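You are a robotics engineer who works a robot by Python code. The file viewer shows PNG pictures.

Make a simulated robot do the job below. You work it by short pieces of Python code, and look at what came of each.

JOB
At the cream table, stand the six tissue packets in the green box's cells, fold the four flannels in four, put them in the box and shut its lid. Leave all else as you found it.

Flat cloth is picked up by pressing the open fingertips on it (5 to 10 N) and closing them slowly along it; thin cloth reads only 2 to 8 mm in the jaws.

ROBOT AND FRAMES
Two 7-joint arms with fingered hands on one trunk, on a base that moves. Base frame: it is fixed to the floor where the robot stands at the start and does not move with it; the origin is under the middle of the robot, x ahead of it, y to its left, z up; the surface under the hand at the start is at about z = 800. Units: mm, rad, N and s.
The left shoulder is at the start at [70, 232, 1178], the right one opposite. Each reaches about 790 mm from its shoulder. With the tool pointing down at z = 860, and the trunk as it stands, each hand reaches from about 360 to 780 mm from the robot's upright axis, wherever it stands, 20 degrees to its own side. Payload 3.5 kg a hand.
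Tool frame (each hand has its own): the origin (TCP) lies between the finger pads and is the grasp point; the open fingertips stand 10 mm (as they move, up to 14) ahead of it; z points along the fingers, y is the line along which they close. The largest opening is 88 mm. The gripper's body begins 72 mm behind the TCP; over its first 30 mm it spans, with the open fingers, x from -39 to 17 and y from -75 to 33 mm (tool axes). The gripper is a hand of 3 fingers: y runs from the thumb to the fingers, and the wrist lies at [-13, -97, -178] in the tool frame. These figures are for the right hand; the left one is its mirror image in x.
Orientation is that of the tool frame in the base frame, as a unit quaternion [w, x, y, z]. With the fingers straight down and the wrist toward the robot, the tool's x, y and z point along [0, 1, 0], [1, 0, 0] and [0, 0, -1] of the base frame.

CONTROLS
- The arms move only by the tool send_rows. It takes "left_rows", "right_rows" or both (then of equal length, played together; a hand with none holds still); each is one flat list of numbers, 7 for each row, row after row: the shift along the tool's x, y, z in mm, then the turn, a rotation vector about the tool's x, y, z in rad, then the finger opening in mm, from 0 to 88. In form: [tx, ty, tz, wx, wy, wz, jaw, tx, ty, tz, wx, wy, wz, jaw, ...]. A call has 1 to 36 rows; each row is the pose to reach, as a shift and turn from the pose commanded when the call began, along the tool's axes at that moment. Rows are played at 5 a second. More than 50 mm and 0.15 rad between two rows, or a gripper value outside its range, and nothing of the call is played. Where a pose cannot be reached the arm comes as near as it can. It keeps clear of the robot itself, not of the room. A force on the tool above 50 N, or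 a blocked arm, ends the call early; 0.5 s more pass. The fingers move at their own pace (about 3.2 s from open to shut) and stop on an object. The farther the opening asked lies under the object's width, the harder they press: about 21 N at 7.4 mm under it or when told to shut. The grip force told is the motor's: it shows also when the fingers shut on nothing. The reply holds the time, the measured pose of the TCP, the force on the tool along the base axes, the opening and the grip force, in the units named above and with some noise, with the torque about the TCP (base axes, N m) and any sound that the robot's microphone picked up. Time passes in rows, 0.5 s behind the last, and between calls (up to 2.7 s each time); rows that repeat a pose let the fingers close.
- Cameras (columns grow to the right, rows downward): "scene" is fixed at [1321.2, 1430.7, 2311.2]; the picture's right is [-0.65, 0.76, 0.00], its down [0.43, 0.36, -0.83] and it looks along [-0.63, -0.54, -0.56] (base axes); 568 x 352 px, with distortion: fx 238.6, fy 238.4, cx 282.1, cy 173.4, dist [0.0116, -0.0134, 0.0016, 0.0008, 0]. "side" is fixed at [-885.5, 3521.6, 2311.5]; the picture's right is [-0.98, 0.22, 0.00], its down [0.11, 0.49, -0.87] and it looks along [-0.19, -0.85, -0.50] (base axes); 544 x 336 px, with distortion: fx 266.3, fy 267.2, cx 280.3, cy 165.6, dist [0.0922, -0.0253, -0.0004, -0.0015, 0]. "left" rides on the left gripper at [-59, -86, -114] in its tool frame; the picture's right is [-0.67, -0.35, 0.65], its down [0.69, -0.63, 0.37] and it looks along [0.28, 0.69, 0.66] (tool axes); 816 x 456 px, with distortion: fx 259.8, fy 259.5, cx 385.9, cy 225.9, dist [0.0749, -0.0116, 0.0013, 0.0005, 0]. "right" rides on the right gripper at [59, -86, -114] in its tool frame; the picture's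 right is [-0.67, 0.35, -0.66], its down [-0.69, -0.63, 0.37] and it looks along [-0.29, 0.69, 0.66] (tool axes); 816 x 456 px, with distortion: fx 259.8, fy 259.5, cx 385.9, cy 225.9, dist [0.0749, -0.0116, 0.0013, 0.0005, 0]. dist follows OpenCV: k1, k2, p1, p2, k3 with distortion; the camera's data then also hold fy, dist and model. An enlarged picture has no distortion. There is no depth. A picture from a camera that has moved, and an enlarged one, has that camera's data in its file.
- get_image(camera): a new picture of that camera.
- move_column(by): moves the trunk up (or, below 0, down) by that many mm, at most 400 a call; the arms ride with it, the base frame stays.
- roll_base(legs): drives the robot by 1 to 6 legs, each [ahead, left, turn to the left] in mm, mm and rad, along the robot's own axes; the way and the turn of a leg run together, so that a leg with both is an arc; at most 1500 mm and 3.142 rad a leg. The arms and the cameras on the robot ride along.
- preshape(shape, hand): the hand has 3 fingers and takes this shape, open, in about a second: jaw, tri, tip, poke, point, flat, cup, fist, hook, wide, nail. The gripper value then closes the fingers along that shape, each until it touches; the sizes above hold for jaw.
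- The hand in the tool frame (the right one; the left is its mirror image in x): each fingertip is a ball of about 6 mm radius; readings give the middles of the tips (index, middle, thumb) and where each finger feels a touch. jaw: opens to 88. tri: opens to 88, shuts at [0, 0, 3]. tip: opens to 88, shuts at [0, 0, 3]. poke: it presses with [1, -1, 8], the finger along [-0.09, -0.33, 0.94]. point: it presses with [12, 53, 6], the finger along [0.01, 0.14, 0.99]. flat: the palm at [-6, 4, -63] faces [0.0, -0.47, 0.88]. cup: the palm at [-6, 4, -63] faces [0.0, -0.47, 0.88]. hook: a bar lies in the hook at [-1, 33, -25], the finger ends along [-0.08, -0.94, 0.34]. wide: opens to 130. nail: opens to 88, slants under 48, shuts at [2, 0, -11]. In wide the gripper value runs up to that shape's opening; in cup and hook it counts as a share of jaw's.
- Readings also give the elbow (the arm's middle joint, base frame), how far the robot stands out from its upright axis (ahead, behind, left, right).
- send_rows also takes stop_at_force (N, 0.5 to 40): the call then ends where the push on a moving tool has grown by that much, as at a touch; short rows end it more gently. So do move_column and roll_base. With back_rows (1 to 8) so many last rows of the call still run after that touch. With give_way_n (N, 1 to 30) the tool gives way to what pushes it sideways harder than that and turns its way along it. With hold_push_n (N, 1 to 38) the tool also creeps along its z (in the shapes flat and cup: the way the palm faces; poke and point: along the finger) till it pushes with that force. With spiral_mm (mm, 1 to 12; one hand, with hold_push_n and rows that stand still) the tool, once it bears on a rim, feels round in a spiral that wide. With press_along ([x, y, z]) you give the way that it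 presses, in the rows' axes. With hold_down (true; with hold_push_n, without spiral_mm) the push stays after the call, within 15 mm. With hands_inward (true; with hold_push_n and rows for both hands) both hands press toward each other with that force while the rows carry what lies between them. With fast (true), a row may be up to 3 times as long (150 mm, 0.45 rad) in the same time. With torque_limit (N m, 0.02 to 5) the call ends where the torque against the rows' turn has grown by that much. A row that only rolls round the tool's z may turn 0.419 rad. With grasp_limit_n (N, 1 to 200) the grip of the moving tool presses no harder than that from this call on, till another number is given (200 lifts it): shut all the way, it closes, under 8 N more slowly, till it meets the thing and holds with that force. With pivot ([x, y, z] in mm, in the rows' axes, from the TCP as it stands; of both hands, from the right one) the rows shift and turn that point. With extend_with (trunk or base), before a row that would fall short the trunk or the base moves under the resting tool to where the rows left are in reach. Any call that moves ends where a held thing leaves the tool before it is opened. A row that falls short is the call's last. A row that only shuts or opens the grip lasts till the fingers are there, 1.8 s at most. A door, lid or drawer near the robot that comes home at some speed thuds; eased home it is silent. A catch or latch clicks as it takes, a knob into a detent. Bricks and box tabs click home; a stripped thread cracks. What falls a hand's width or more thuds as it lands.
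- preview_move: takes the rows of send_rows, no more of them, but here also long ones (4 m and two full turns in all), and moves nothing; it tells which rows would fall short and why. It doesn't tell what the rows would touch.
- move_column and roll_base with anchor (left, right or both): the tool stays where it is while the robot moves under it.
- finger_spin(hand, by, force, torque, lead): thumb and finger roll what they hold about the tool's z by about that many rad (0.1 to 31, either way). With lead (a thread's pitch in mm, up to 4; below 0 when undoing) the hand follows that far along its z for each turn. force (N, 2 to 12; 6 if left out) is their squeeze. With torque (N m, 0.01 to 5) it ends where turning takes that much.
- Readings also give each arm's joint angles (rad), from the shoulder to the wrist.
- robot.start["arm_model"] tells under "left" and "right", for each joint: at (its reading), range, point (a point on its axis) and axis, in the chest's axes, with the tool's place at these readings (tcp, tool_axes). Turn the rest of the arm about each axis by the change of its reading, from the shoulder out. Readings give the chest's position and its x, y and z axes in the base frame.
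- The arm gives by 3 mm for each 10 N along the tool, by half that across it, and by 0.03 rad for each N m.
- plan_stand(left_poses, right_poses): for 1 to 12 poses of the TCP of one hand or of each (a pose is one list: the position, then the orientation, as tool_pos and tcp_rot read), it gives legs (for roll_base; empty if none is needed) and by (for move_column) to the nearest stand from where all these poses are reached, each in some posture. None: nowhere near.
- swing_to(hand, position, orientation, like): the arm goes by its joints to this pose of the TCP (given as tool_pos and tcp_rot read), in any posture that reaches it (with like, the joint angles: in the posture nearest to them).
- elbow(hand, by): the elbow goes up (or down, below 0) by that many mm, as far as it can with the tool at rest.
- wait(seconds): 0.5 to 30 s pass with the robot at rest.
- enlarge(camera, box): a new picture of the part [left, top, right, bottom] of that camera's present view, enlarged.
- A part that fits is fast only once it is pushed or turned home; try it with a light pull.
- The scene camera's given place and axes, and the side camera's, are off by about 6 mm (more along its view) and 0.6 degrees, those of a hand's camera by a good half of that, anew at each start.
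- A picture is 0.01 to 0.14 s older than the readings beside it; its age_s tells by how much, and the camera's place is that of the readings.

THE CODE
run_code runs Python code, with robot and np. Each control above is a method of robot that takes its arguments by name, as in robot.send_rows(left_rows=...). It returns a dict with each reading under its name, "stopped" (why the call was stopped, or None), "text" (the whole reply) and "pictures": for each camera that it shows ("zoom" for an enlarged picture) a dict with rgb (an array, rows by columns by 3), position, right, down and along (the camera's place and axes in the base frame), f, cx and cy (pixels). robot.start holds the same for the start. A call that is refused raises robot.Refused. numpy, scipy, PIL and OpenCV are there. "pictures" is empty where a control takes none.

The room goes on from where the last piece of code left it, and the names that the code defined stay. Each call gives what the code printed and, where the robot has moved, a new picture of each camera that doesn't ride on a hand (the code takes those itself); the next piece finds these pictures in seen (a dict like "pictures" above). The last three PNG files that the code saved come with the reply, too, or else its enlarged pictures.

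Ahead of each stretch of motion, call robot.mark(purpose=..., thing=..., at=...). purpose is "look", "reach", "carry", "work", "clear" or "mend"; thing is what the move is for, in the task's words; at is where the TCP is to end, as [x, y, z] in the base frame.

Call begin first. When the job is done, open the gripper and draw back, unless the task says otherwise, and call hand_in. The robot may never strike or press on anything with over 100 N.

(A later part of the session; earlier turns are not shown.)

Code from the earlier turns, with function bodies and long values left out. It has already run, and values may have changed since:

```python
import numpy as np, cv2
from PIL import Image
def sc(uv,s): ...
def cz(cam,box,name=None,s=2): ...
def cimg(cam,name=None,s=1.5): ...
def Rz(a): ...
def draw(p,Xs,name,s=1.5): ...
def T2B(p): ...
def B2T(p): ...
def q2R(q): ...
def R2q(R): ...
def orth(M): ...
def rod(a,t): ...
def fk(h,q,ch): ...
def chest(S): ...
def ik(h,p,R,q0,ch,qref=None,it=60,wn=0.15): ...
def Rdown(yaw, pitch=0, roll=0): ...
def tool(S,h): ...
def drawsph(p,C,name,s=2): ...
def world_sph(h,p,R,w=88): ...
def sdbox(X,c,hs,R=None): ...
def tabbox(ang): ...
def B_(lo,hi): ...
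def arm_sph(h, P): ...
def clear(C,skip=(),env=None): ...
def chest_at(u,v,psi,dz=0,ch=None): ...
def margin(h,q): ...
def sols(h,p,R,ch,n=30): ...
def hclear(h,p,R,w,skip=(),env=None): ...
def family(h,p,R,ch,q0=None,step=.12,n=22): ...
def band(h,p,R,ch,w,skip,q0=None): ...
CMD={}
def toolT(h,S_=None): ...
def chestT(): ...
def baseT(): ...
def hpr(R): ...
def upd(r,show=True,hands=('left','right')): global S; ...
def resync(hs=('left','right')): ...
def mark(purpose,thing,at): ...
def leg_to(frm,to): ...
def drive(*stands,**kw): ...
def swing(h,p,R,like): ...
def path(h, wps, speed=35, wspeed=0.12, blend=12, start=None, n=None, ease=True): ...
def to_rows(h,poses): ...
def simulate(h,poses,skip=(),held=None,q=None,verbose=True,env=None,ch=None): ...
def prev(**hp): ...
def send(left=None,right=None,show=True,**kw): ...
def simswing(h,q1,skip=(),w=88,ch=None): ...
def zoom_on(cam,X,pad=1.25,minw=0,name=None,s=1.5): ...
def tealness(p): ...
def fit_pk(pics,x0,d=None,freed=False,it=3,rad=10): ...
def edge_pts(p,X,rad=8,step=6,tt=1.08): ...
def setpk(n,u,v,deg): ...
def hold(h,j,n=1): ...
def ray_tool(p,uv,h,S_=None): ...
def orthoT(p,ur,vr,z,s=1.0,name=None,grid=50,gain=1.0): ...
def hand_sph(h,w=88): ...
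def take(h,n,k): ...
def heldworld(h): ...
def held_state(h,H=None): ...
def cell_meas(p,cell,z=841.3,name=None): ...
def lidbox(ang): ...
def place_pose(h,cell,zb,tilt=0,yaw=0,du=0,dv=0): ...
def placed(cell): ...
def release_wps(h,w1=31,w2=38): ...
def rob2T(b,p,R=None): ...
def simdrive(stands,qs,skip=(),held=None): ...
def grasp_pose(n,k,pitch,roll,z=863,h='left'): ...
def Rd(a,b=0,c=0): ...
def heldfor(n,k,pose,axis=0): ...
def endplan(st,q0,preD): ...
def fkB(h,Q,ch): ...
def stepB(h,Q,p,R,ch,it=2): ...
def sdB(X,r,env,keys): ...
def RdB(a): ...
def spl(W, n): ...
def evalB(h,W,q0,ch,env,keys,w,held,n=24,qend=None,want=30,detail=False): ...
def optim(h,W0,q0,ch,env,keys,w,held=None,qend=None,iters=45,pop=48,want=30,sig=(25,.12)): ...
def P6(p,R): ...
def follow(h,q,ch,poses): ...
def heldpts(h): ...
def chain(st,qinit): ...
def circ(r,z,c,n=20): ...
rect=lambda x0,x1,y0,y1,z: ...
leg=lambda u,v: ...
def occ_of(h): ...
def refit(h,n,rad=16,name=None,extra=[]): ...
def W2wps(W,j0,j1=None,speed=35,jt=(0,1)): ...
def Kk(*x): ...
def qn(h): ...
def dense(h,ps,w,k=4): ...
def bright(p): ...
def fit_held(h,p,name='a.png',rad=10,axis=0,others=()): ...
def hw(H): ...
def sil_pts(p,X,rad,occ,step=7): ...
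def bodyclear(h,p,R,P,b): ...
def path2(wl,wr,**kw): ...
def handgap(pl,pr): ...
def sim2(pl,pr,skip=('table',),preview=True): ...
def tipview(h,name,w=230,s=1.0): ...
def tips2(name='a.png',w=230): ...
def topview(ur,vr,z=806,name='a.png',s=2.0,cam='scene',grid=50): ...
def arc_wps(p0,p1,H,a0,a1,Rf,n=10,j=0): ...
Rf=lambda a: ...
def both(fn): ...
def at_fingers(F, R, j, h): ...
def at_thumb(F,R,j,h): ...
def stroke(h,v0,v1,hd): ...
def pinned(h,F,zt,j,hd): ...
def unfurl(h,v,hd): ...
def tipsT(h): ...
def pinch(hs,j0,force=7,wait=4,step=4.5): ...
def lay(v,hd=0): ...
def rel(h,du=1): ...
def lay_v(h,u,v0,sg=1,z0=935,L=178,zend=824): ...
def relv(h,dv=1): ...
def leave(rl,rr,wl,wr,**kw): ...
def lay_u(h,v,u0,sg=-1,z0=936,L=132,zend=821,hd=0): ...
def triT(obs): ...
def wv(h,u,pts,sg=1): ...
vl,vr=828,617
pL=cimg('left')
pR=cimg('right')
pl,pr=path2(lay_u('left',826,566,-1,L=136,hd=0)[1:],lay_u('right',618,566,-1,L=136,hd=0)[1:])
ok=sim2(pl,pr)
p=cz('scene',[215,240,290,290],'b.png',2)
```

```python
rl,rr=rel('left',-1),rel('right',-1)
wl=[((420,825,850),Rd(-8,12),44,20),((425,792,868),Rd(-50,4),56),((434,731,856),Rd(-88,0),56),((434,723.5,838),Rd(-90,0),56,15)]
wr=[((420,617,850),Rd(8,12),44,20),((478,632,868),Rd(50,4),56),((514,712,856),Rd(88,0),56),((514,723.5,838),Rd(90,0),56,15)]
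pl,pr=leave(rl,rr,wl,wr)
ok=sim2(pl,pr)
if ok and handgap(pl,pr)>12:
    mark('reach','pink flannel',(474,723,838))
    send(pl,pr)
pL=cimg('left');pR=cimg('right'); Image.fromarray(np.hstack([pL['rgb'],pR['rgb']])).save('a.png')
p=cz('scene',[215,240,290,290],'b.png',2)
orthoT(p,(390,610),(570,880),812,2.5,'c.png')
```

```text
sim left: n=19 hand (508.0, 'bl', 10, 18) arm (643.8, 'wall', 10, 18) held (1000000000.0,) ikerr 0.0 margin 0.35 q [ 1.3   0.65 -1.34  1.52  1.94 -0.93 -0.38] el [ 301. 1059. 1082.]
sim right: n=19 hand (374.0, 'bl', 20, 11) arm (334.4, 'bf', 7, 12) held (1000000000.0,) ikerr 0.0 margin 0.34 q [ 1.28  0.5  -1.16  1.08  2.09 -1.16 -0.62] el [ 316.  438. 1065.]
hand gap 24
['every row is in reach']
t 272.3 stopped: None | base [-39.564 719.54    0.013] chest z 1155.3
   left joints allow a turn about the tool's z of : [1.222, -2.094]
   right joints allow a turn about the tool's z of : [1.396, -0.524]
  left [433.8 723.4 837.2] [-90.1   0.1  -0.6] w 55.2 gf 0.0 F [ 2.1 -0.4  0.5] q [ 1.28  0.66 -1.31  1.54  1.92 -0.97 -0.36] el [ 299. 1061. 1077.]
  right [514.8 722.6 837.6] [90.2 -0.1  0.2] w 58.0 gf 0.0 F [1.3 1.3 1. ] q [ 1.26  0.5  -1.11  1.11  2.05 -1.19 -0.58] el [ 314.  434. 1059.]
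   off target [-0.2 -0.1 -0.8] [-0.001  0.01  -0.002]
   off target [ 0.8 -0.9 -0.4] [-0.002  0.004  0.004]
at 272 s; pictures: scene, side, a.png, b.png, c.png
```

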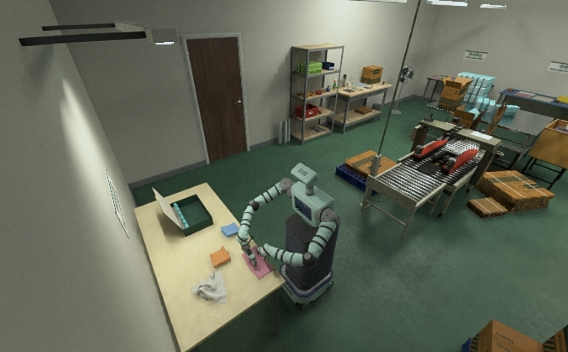

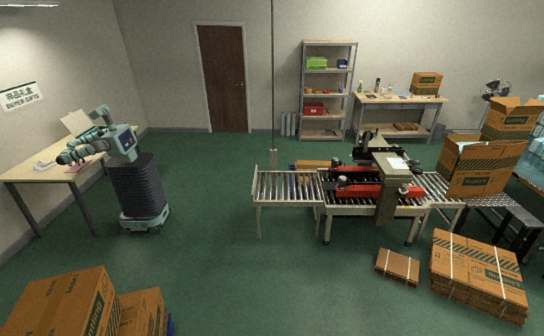

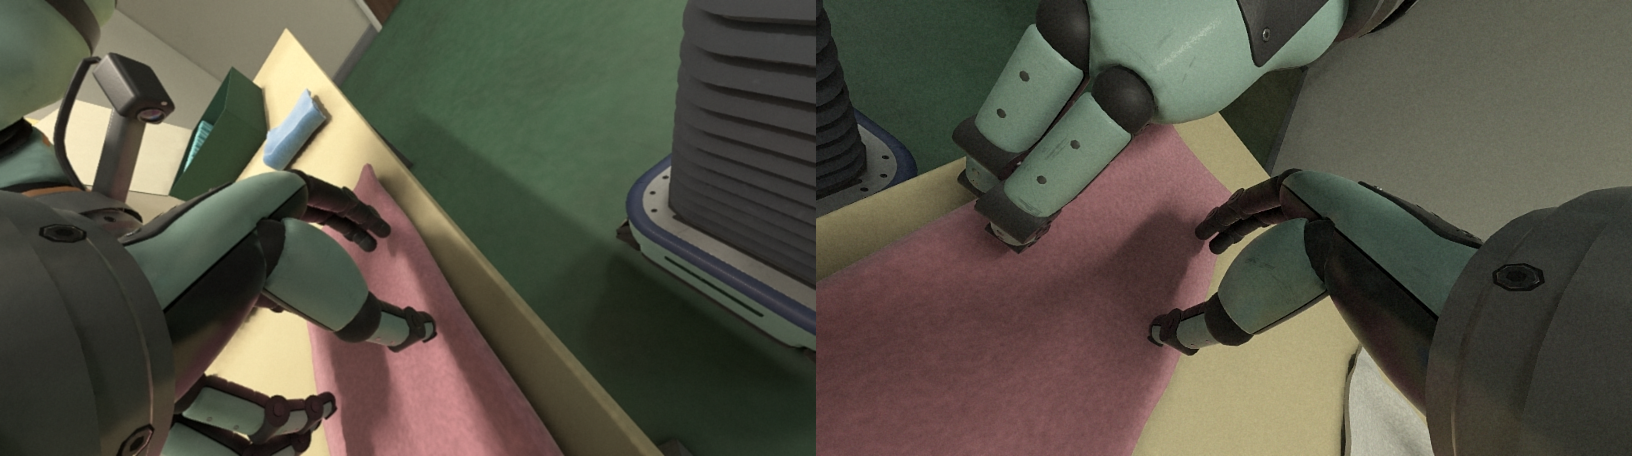

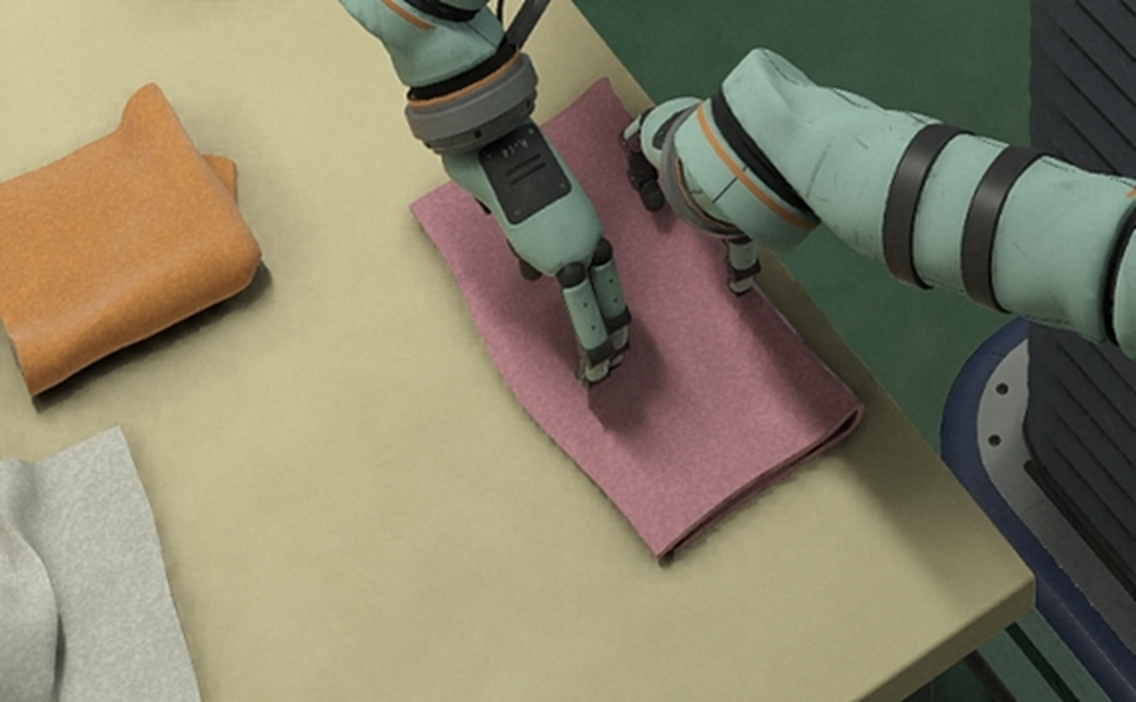

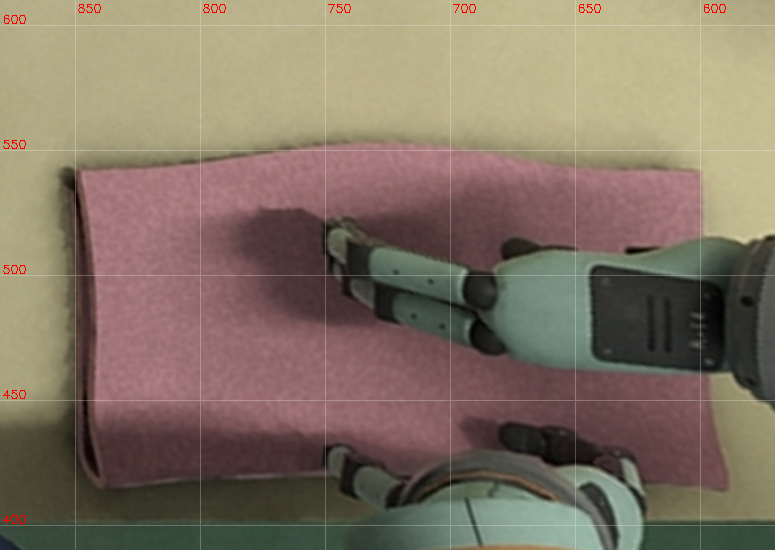

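```python
pl,pr=path2([((433.5,721.5,823),Rd(-90,0),56,10)],[((514,723.5,823),Rd(90,0),56,10)])
send(pl,pr,show=False)
pinch(('left','right'),56,8,wait=3)
z1=cz('left',[250,130,600,400],'a.png',1.5)
p=cz('scene',[215,240,290,290],'b.png',2)
orthoT(p,(390,610),(570,880),812,2.5,'c.png')
```

```text
t 280.8 stopped: None | base [-39.564 719.54    0.013] chest z 1155.4
   left_mean force : [1.89, -0.52, 6.69]
   right_mean force : [0.08, 0.0, 6.6]
   left joints allow a turn about the tool's z of : [1.222, -2.618]
   right joints allow a turn about the tool's z of : [1.396, -0.524]
  left [433.9 720.6 814.3] [-89.9   0.2  -0.4] w 11.1 gf 21.2 F [2.2 0.1 7.9] q [ 1.24  0.62 -1.31  1.48  1.9  -0.94 -0.4 ] el [ 296. 1054. 1061.]
  right [514.1 723.7 814.4] [90.1  0.1  0.1] w 9.8 gf 21.2 F [1.  0.5 9.3] q [ 1.23  0.46 -1.1   1.04  2.03 -1.17 -0.64] el [ 310.  443. 1046.]
   off target [ 0.4 -0.9 -8.7] [-0.003  0.008  0.002]
   off target [ 0.1  0.2 -8.6] [0.002 0.002 0.002]
left tips [[424.8, 713.4, 812.1], [442.1, 709.3, 811.8], [435.0, 728.6, 813.6]]
right tips [[507.9, 733.8, 810.7], [523.9, 733.4, 811.2], [512.3, 717.2, 813.6]]
at 281 s; pictures: scene, side, a.png, b.png, c.png
```

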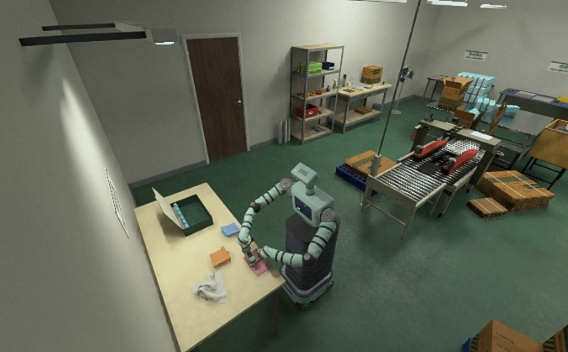

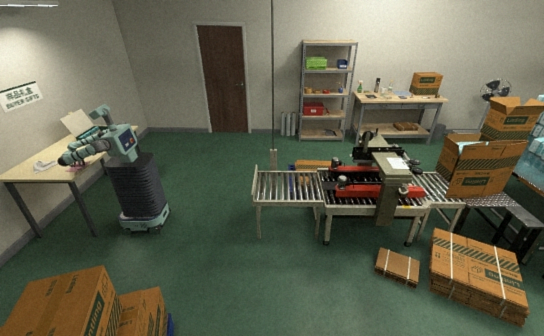

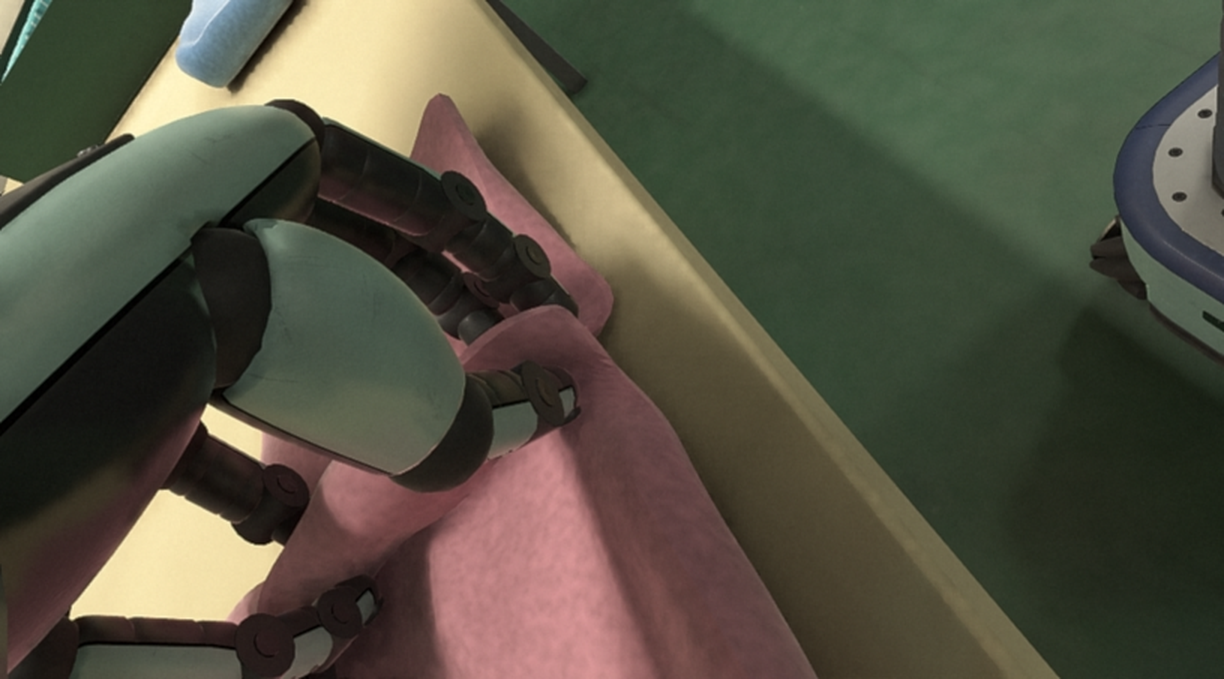

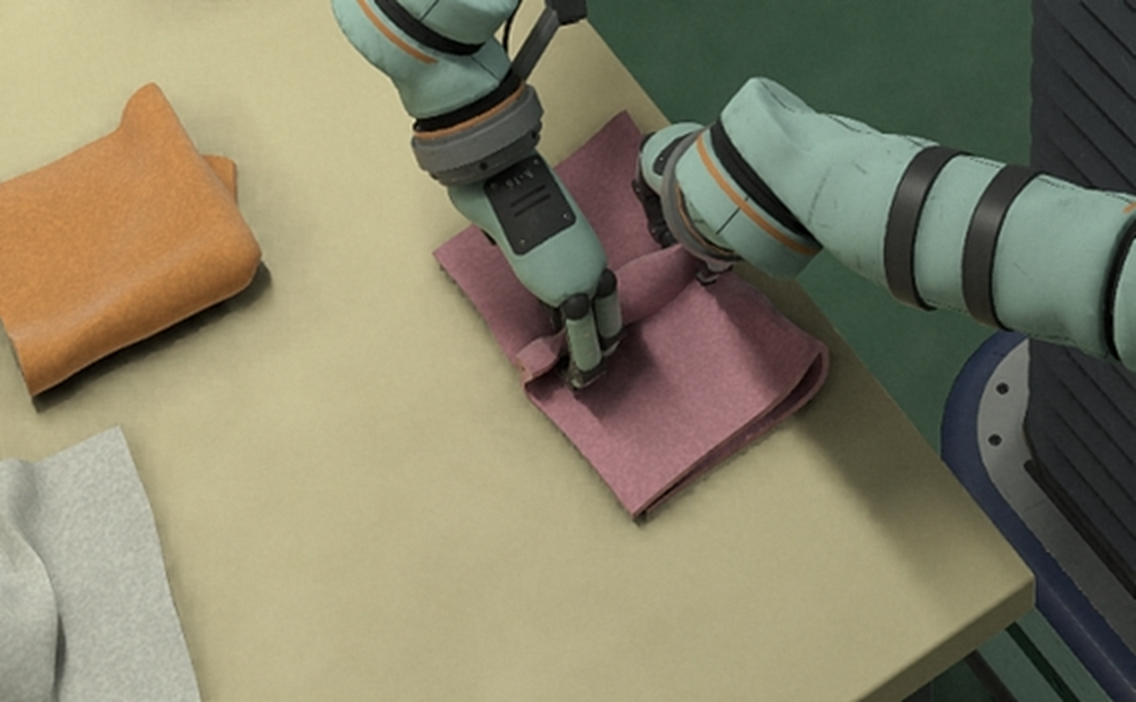

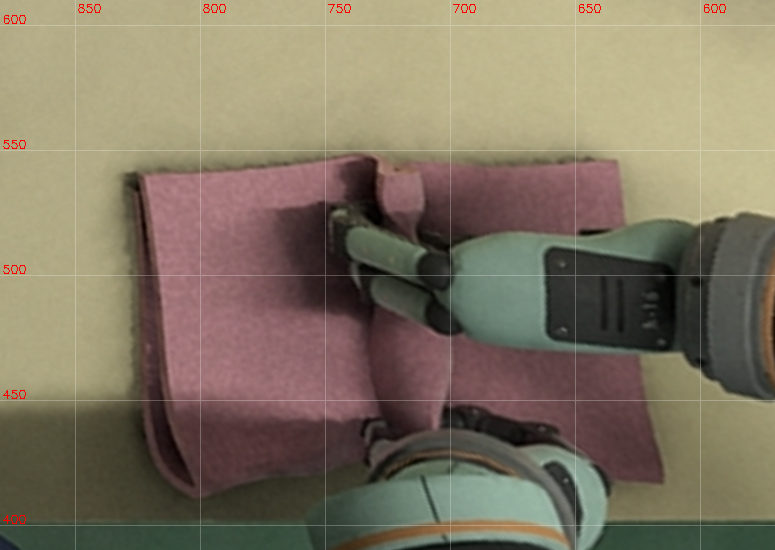

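```python
pl,pr=path2([((434,722,840),Rd(-90,0),0,12),((440,738,900),Rd(-90,0),0,20),((442,745,930),Rd(-90,0),0,16)],
            [((514,724,840),Rd(90,0),0,12),((520,738,900),Rd(90,0),0,20),((522,745,930),Rd(90,0),0,16)])
ok=sim2(pl,pr)
if ok:
    mark('work','pink flannel',(482,745,930))
    send(pl,pr)
pL=cimg('left');pR=cimg('right'); Image.fromarray(np.hstack([pL['rgb'],pR['rgb']])).save('a.png')
p=cz('scene',[222,240,287,283],'b.png',2)
p2=zoom_on('side',T2B([[400,660,800],[560,830,950],[400,830,800],[560,660,950]]),name='c.png',s=2)
```

```text
sim left: n=9 hand (517.4, 'bf', 10, 0) arm (636.6, 'wall', 10, 8) held (1000000000.0,) ikerr 0.0 margin 0.77 q [ 1.41  0.78 -1.24  1.62  2.1  -1.1  -0.29] el [ 302. 1084. 1130.]
sim right: n=9 hand (413.5, 'bf', 20, 0) arm (357.5, 'bf', 5, 2) held (1000000000.0,) ikerr 0.0 margin 0.72 q [ 1.42  0.51 -1.09  1.12  2.15 -1.31 -0.43] el [ 329.  447. 1108.]
hand gap 23
['every row is in reach']
t 283.3 stopped: None | base [-39.564 719.54    0.013] chest z 1155.3
   left joints allow a turn about the tool's z of : [1.222, -2.269]
   right joints allow a turn about the tool's z of : [1.396, -0.524]
  left [441.4 745.8 929.6] [-90.1  -0.    0.1] w 9.4 gf 21.3 F [ 1.2 -1.5 -0.5] q [ 1.41  0.8  -1.23  1.66  2.08 -1.11 -0.26] el [ 300. 1087. 1129.]
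  right [521.9 744.8 929.6] [90.1 -0.1  0.1] w 9.2 gf 21.3 F [ 0.2 -0.9  0.5] q [ 1.42  0.52 -1.07  1.15  2.13 -1.32 -0.4 ] el [ 329.  444. 1106.]
   off target [-0.6  0.8 -0.4] [ 0.    -0.002 -0.002]
   off target [-0.1 -0.2 -0.4] [-0.002  0.002  0.002]
at 284 s; pictures: scene, side, a.png, b.png, c.png
```

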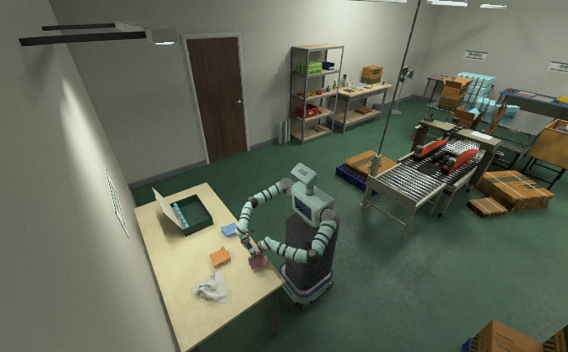

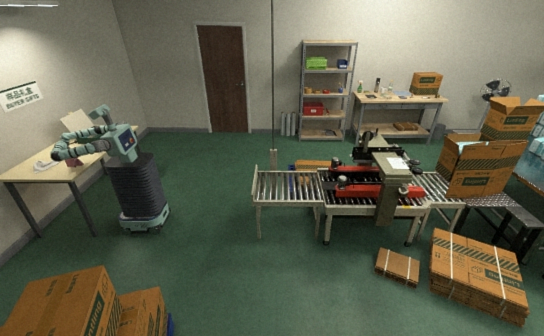

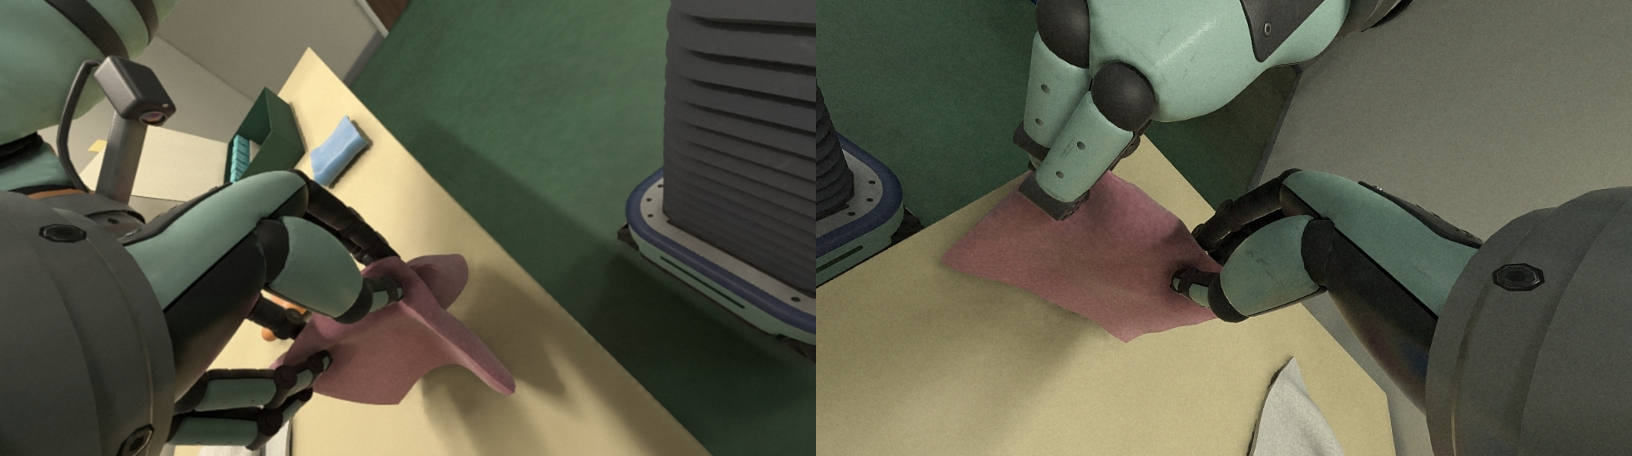

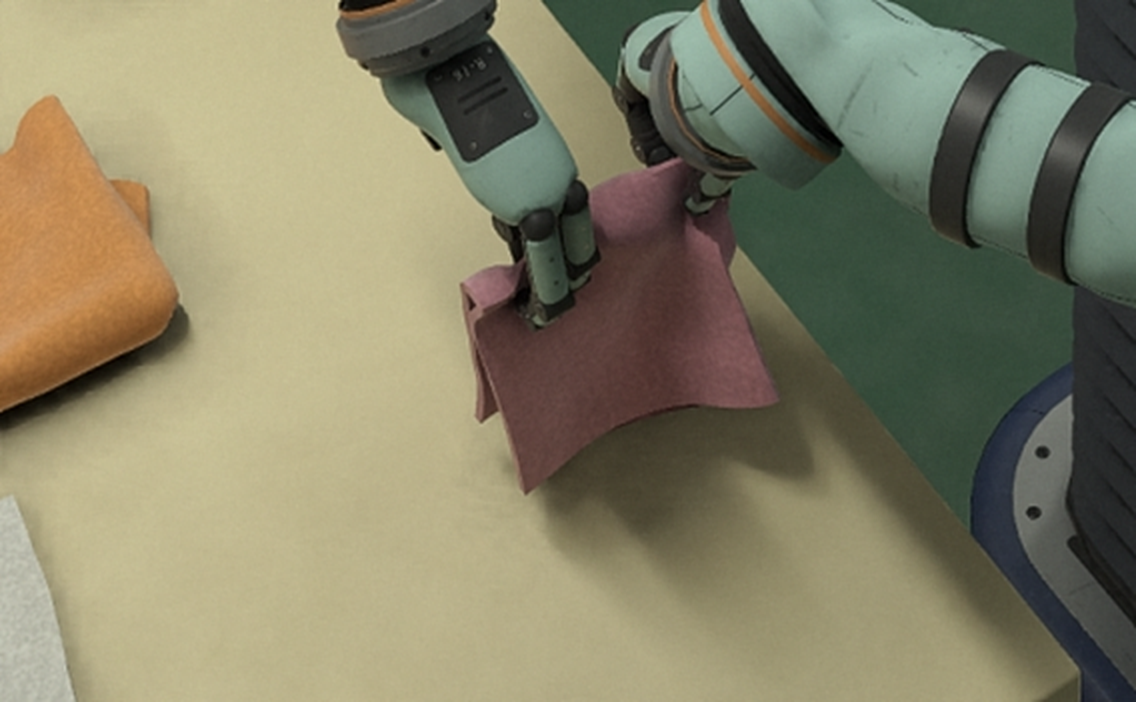

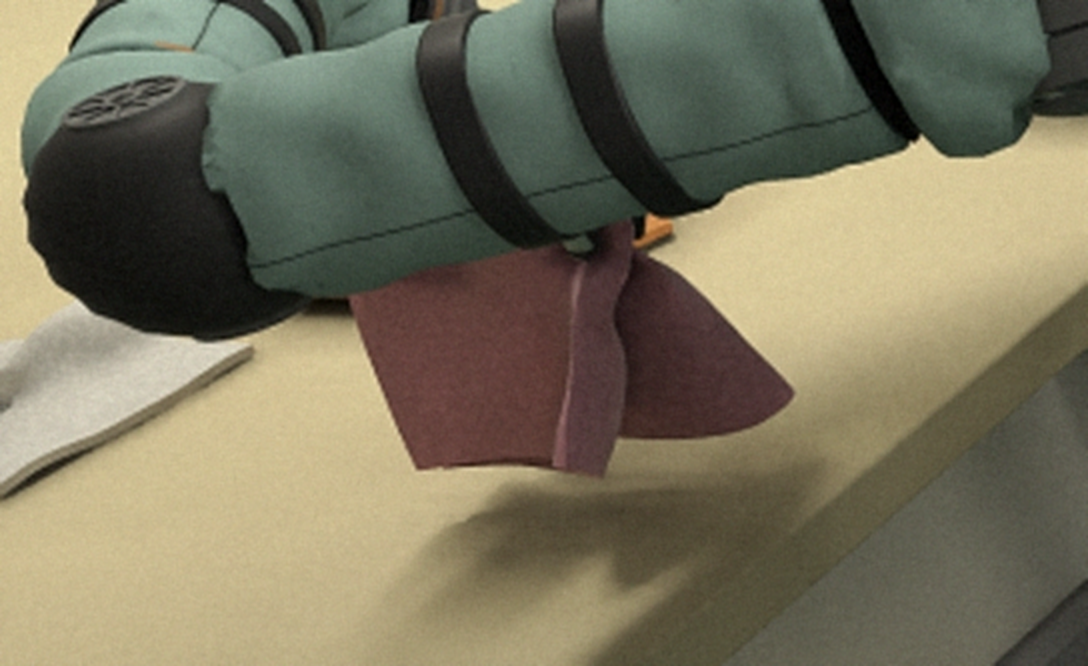

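```python
print('+v near',triT([(p,sc((777,401),2)),(pL,(514,391)),(p2,sc((603,476),2))]))
print('+v far',triT([(p,sc((527,493),2)),(pL,(399,404)),(p2,sc((418,469),2))]))
print('-v near',triT([(p2,sc((794,395),2)),(pR,(943-816,261))]), triT([(p2,sc((794,395),2)),(pR,(943-816,261)),(pL,(463,257))]))
print('-v far',triT([(p,sc((480,421),2)),(pR,(1128-816,342))]))
```

```text
+v near (array([443.4, 806.2, 846.7]), array([0.9, 4.5, 5.1]))
+v far (array([546.1, 770.8, 828.3]), array([1.7, 2.6, 2.3]))
-v near (array([424.1, 706.2, 829.5]), array([1., 1.])) (array([423.7, 707.6, 828.4]), array([1.6, 1.9, 2.3]))
-v far (array([547.7, 728.8, 830.6]), array([1.2, 1.2]))
at 284 s; pictures: none, as the robot has not moved
```

```python
pts=[(733,909,5,13),(685,897,12,12),(635,885,16,12),(598,872,16,12),(572,853,15,12),(556,836,14,11),(549,826,13,8)]
pl,pr=path2(wv('left',442,pts,-1),wv('right',522,pts,-1))
ok=sim2(pl,pr)
```

```text
sim left: n=21 hand (342.5, 'bl', 12, 20) arm (445.2, 'bf', 10, 20) held (1000000000.0,) ikerr 0.0 margin 0.32 q [ 1.54 -0.08 -1.38  0.69  1.99 -1.16 -0.29] el [ 294.  832. 1088.]
sim right: n=21 hand (206.0, 'bl', 20, 20) arm (212.8, 'bl', 10, 20) held (1000000000.0,) ikerr 0.0 margin 0.46 q [ 0.98  0.76 -0.8   1.04  2.4  -1.43 -1.03] el [ 262.  338. 1028.]
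hand gap 24
['every row is in reach']
at 286 s; pictures: scene, side
```

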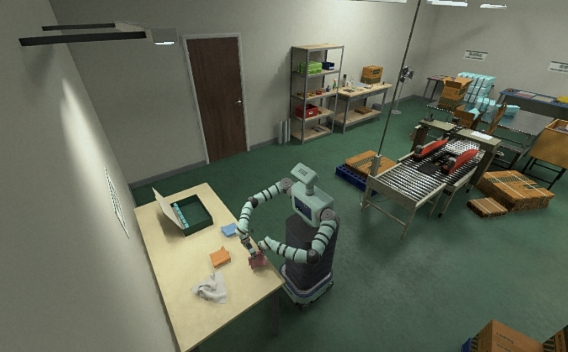

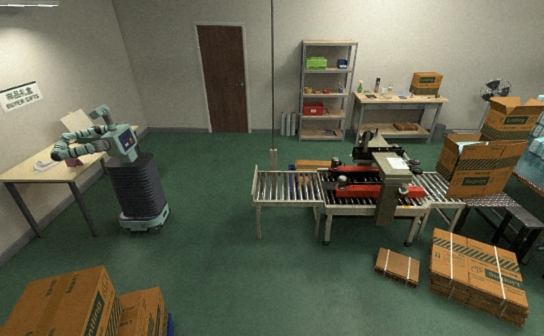

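```python
mark('work','pink flannel',(482,549,826))
send(pl,pr)
pL=cimg('left');pR=cimg('right'); Image.fromarray(np.hstack([pL['rgb'],pR['rgb']])).save('a.png')
p=cz('scene',[212,230,277,273],'b.png',2)
p2=zoom_on('side',T2B([[400,520,800],[560,700,880],[400,700,800],[560,520,880]]),name='c.png',s=2)
```

```text
t 291.1 stopped: None | base [-39.564 719.54    0.013] chest z 1156.2
   left joints allow a turn about the tool's z of : [0.175, -0.873]
   right joints allow a turn about the tool's z of : [0.873, -0.698]
  left [440.9 549.8 825.4] [-89.8 -12.9   0.1] w 8.0 gf 21.2 F [ 3.  -0.9  1.6] q [ 1.57 -0.04 -1.47  0.75  2.04 -1.1  -0.27] el [ 298.  838. 1098.]
  right [522.5 547.6 826. ] [89.9 12.9  0.1] w 8.4 gf 21.4 F [0.3 0.1 2.2] q [ 0.98  0.77 -0.81  1.06  2.4  -1.41 -1.02] el [ 260.  334. 1031.]
   off target [-1.1  0.8 -0.6] [-0.001 -0.001  0.002]
   off target [ 0.5 -1.4  0. ] [-0.001  0.001 -0.001]
at 291 s; pictures: scene, side, a.png, b.png, c.png
```

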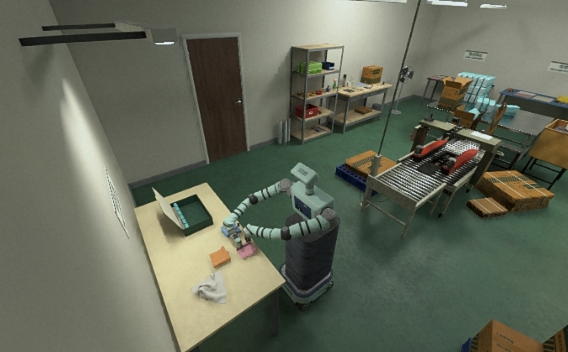

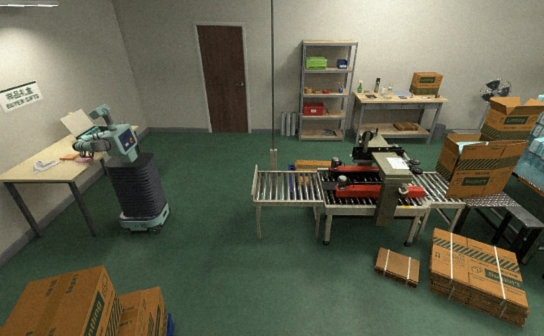

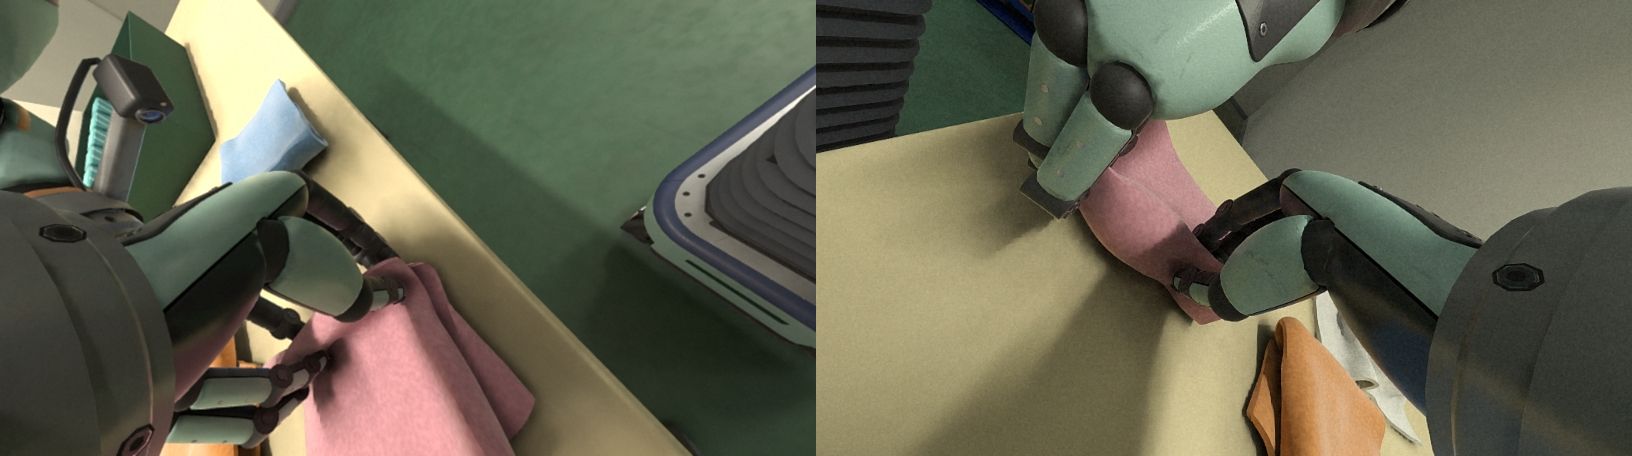

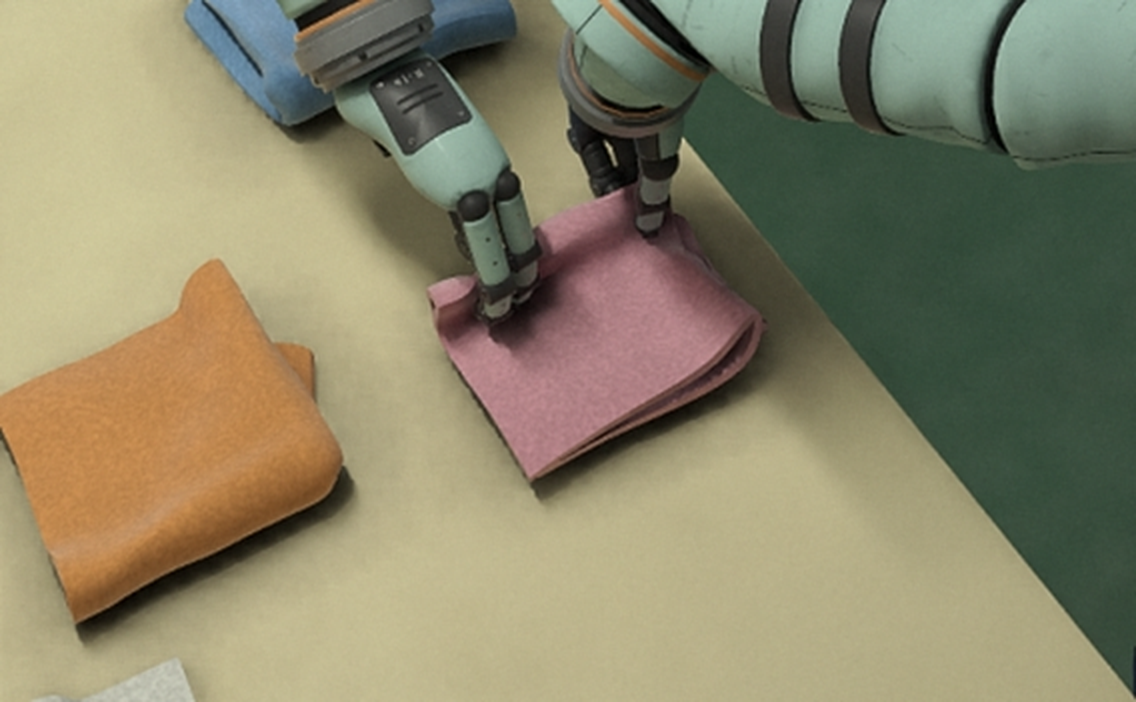

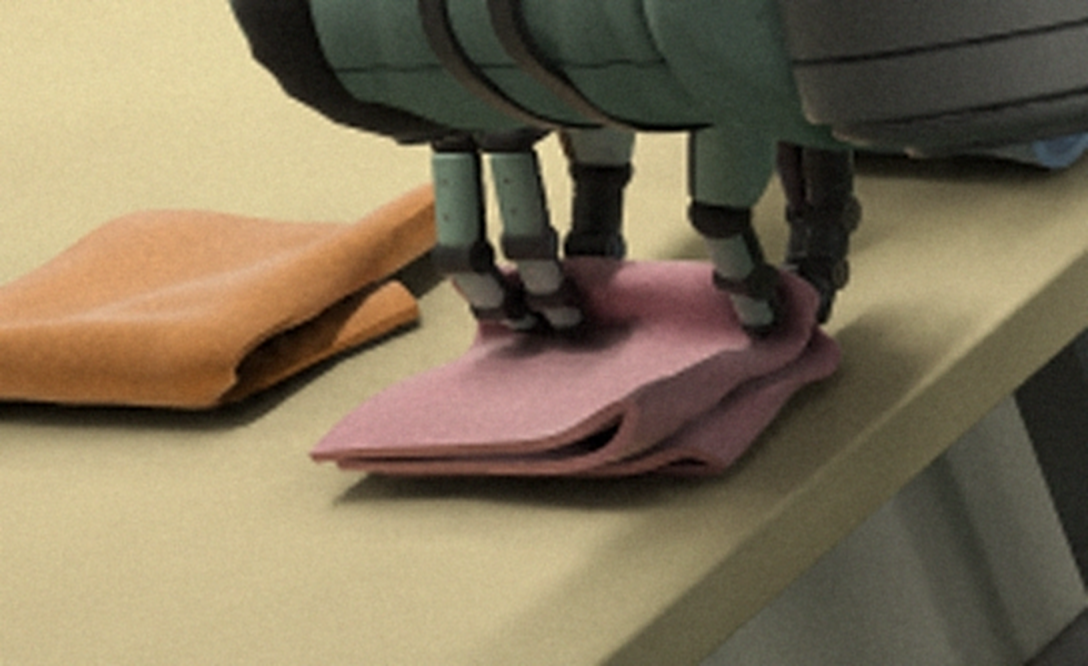

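```python
pw=topview((690,970),(590,890),z=810,name='a.png',s=3.2)
p=cz('scene',[188,268,238,308],'b.png',2)
p2=zoom_on('side',T2B([[700,600,800],[960,880,860],[700,880,800],[960,600,860]]),name='c.png',s=2,pad=1.05)
```

```text
at 291 s; pictures: a.png, b.png, c.png
```

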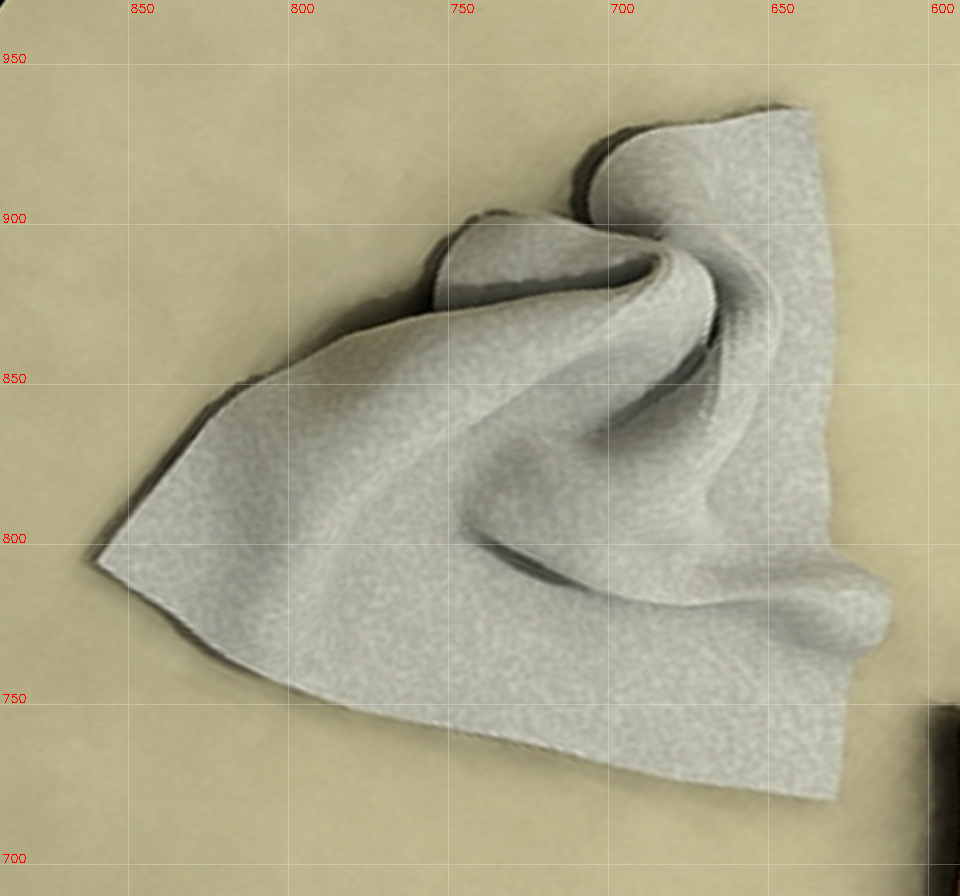

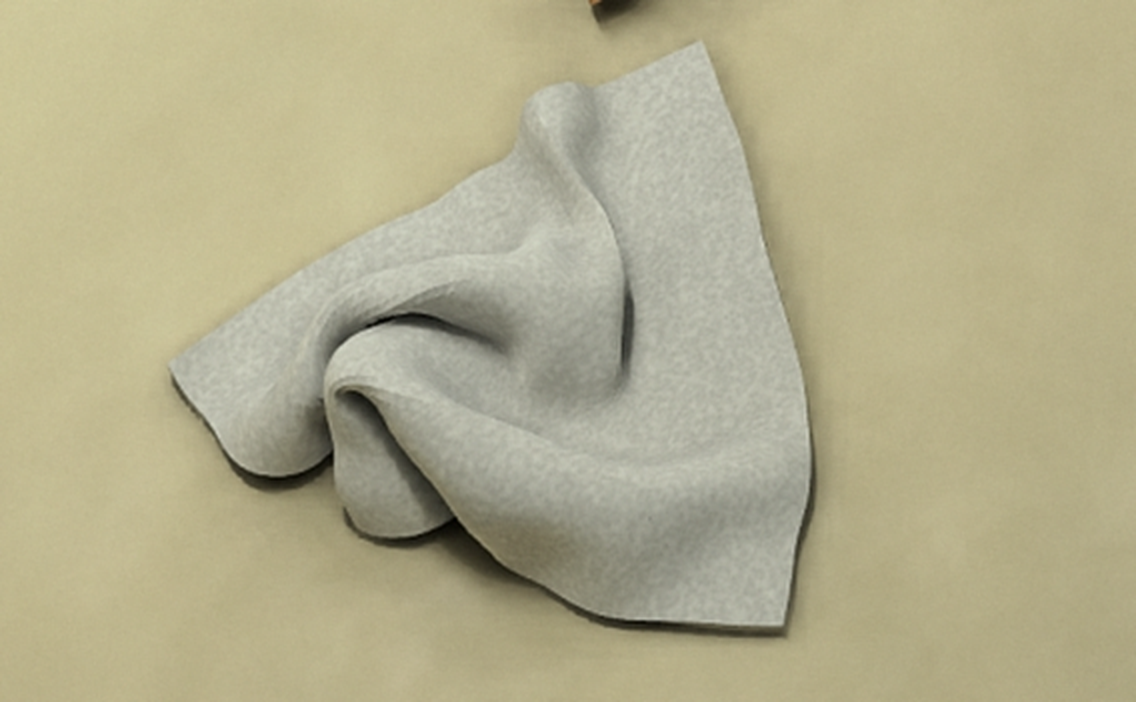

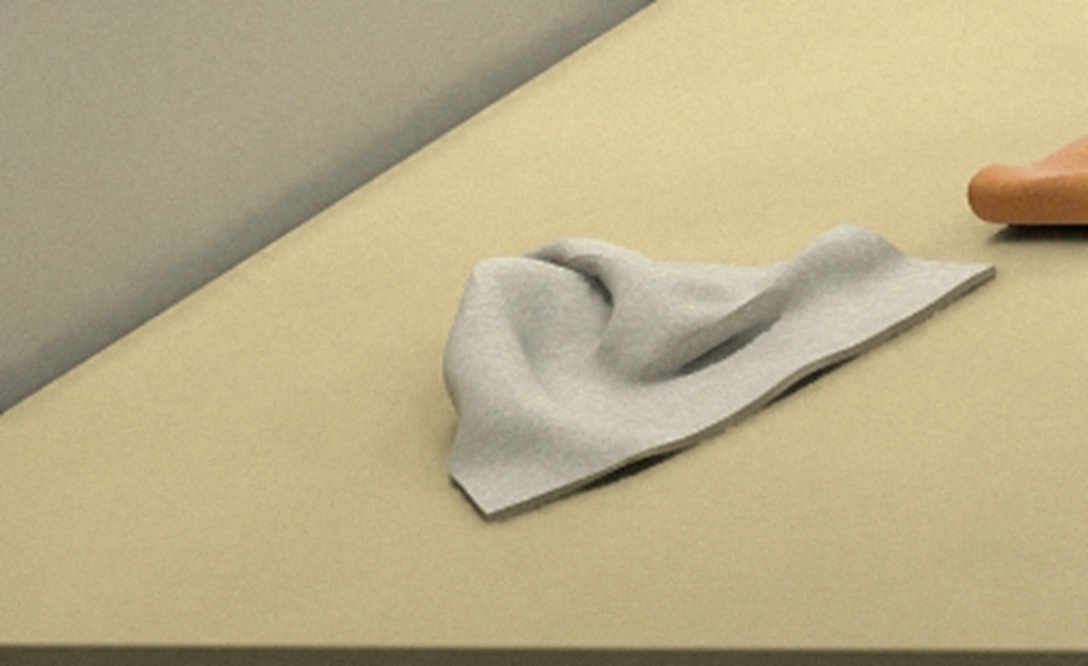

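```python
rl,rr=relv('left',-1),relv('right',-1)
wl=[((443,536,868),Rd(-88,-10),40,18),((500,640,900),Rd(-65,-2),28),((597,798,885),Rd(-39,0),28)]
wr=[((523,534,868),Rd(88,10),40,18),((560,540,900),Rd(55,4),28),((550,619,885),Rd(-7,0),28)]
pl,pr=leave(rl,rr,wl,wr)
ok=sim2(pl,pr)
print([handgap([a_],[b_]) for a_,b_ in zip(pl,pr)])
```

```text
sim left: n=21 hand (327.4, 'bf', 10, 5) arm (436.1, 'bf', 10, 3) held (1000000000.0,) ikerr 0.0 margin 0.28 q [ 1.56  0.68 -1.59  1.19  1.74 -0.7   0.38] el [ 320. 1043. 1153.]
sim right: n=21 hand (197.6, 'bl', 20, 3) arm (205.3, 'bl', 10, 3) held (1000000000.0,) ikerr 0.0 margin 0.43 q [ 1.31  0.74 -1.23  1.61  1.18 -1.56  1.84] el [ 308.  372. 1097.]
hand gap 21
['every row is in reach']
[24, 24, 24, 24, 22, 21, 25, 30, 30, 33, 38, 42, 43, 45, 53, 62, 76, 89, 83, 77, 73]
at 291 s; pictures: scene, side
```

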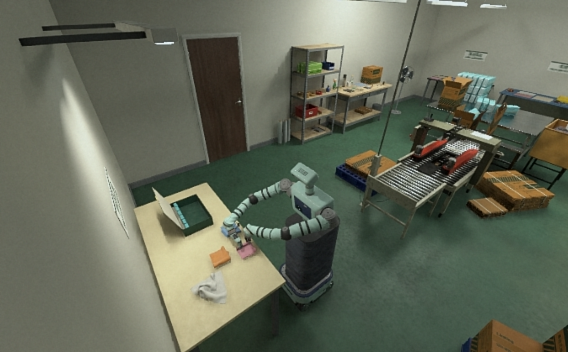

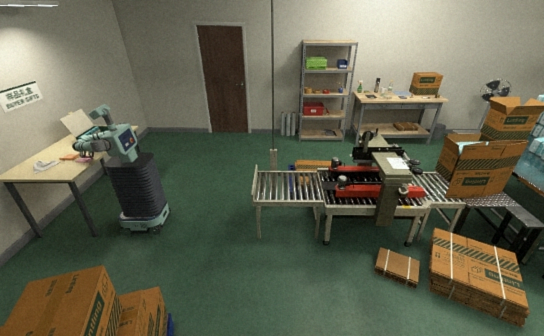

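```python
def relv2(h,dv=1):
    p,R,_=CMD[h]; return [(p+[0,dv*1,1],R,20),(p+[0,dv*2,1],R,30),(p+[0,dv*4,3],R,40),(p+[0,dv*7,5],R,46),(p+[0,dv*11,9],R,46)]
rl,rr=relv2('left',-1),relv2('right',-1)
wl[0]=((443,536,868),Rd(-88,-10),46,16); wr[0]=((523,534,868),Rd(88,10),46,16)
pl,pr=leave(rl,rr,wl,wr)
ok=sim2(pl,pr)
if ok and handgap(pl,pr)>12:
    mark('clear','pink flannel',(573,708,885))
    r=send(pl,pr)
p=cz('scene',[212,230,277,273],'b.png',2)
simdrive([(162,745,0)],{h:qn(h) for h in('left','right')})
```

```text
sim left: n=22 hand (326.2, 'bf', 10, 7) arm (437.7, 'bf', 10, 4) held (1000000000.0,) ikerr 0.0 margin 0.29 q [ 1.56  0.68 -1.59  1.19  1.74 -0.7   0.38] el [ 320. 1043. 1153.]
sim right: n=22 hand (199.2, 'bf', 20, 4) arm (206.8, 'bl', 10, 4) held (1000000000.0,) ikerr 0.0 margin 0.43 q [ 1.31  0.74 -1.23  1.61  1.18 -1.56  1.84] el [ 308.  372. 1097.]
hand gap 21
['every row is in reach']
t 296.7 stopped: None | base [-39.564 719.54    0.013] chest z 1156.7
   left joints allow a turn about the tool's z of : [0.698, -1.92]
   right joints allow a turn about the tool's z of : [1.047, -2.269]
  left [596.9 798.5 884.6] [-39.1  -0.3  -0.1] w 28.1 gf 0.1 F [2.4 0.3 0.3] q [ 1.56  0.69 -1.58  1.21  1.72 -0.71  0.4 ] el [ 317. 1047. 1154.]
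  right [550.8 618.4 885. ] [-6.9  0.2 -0.1] w 28.3 gf 0.1 F [0.9 1.  0.1] q [ 1.3   0.74 -1.21  1.62  1.17 -1.58  1.84] el [ 304.  371. 1095.]
   off target [-0.1  0.5 -0.4] [ 0.001  0.006 -0.002]
   off target [ 0.8 -0.6  0. ] [-0.003 -0.003  0.001]
left (74.9, 'table', 1, [-32.9, 720.4, 0.0])
right (76.5, 'table', 0, [-32.9, 720.4, 0.0])
body (33.0, 'table', 2, [162.0, 745.0, 0.0])
at 297 s; pictures: scene, side, b.png
```

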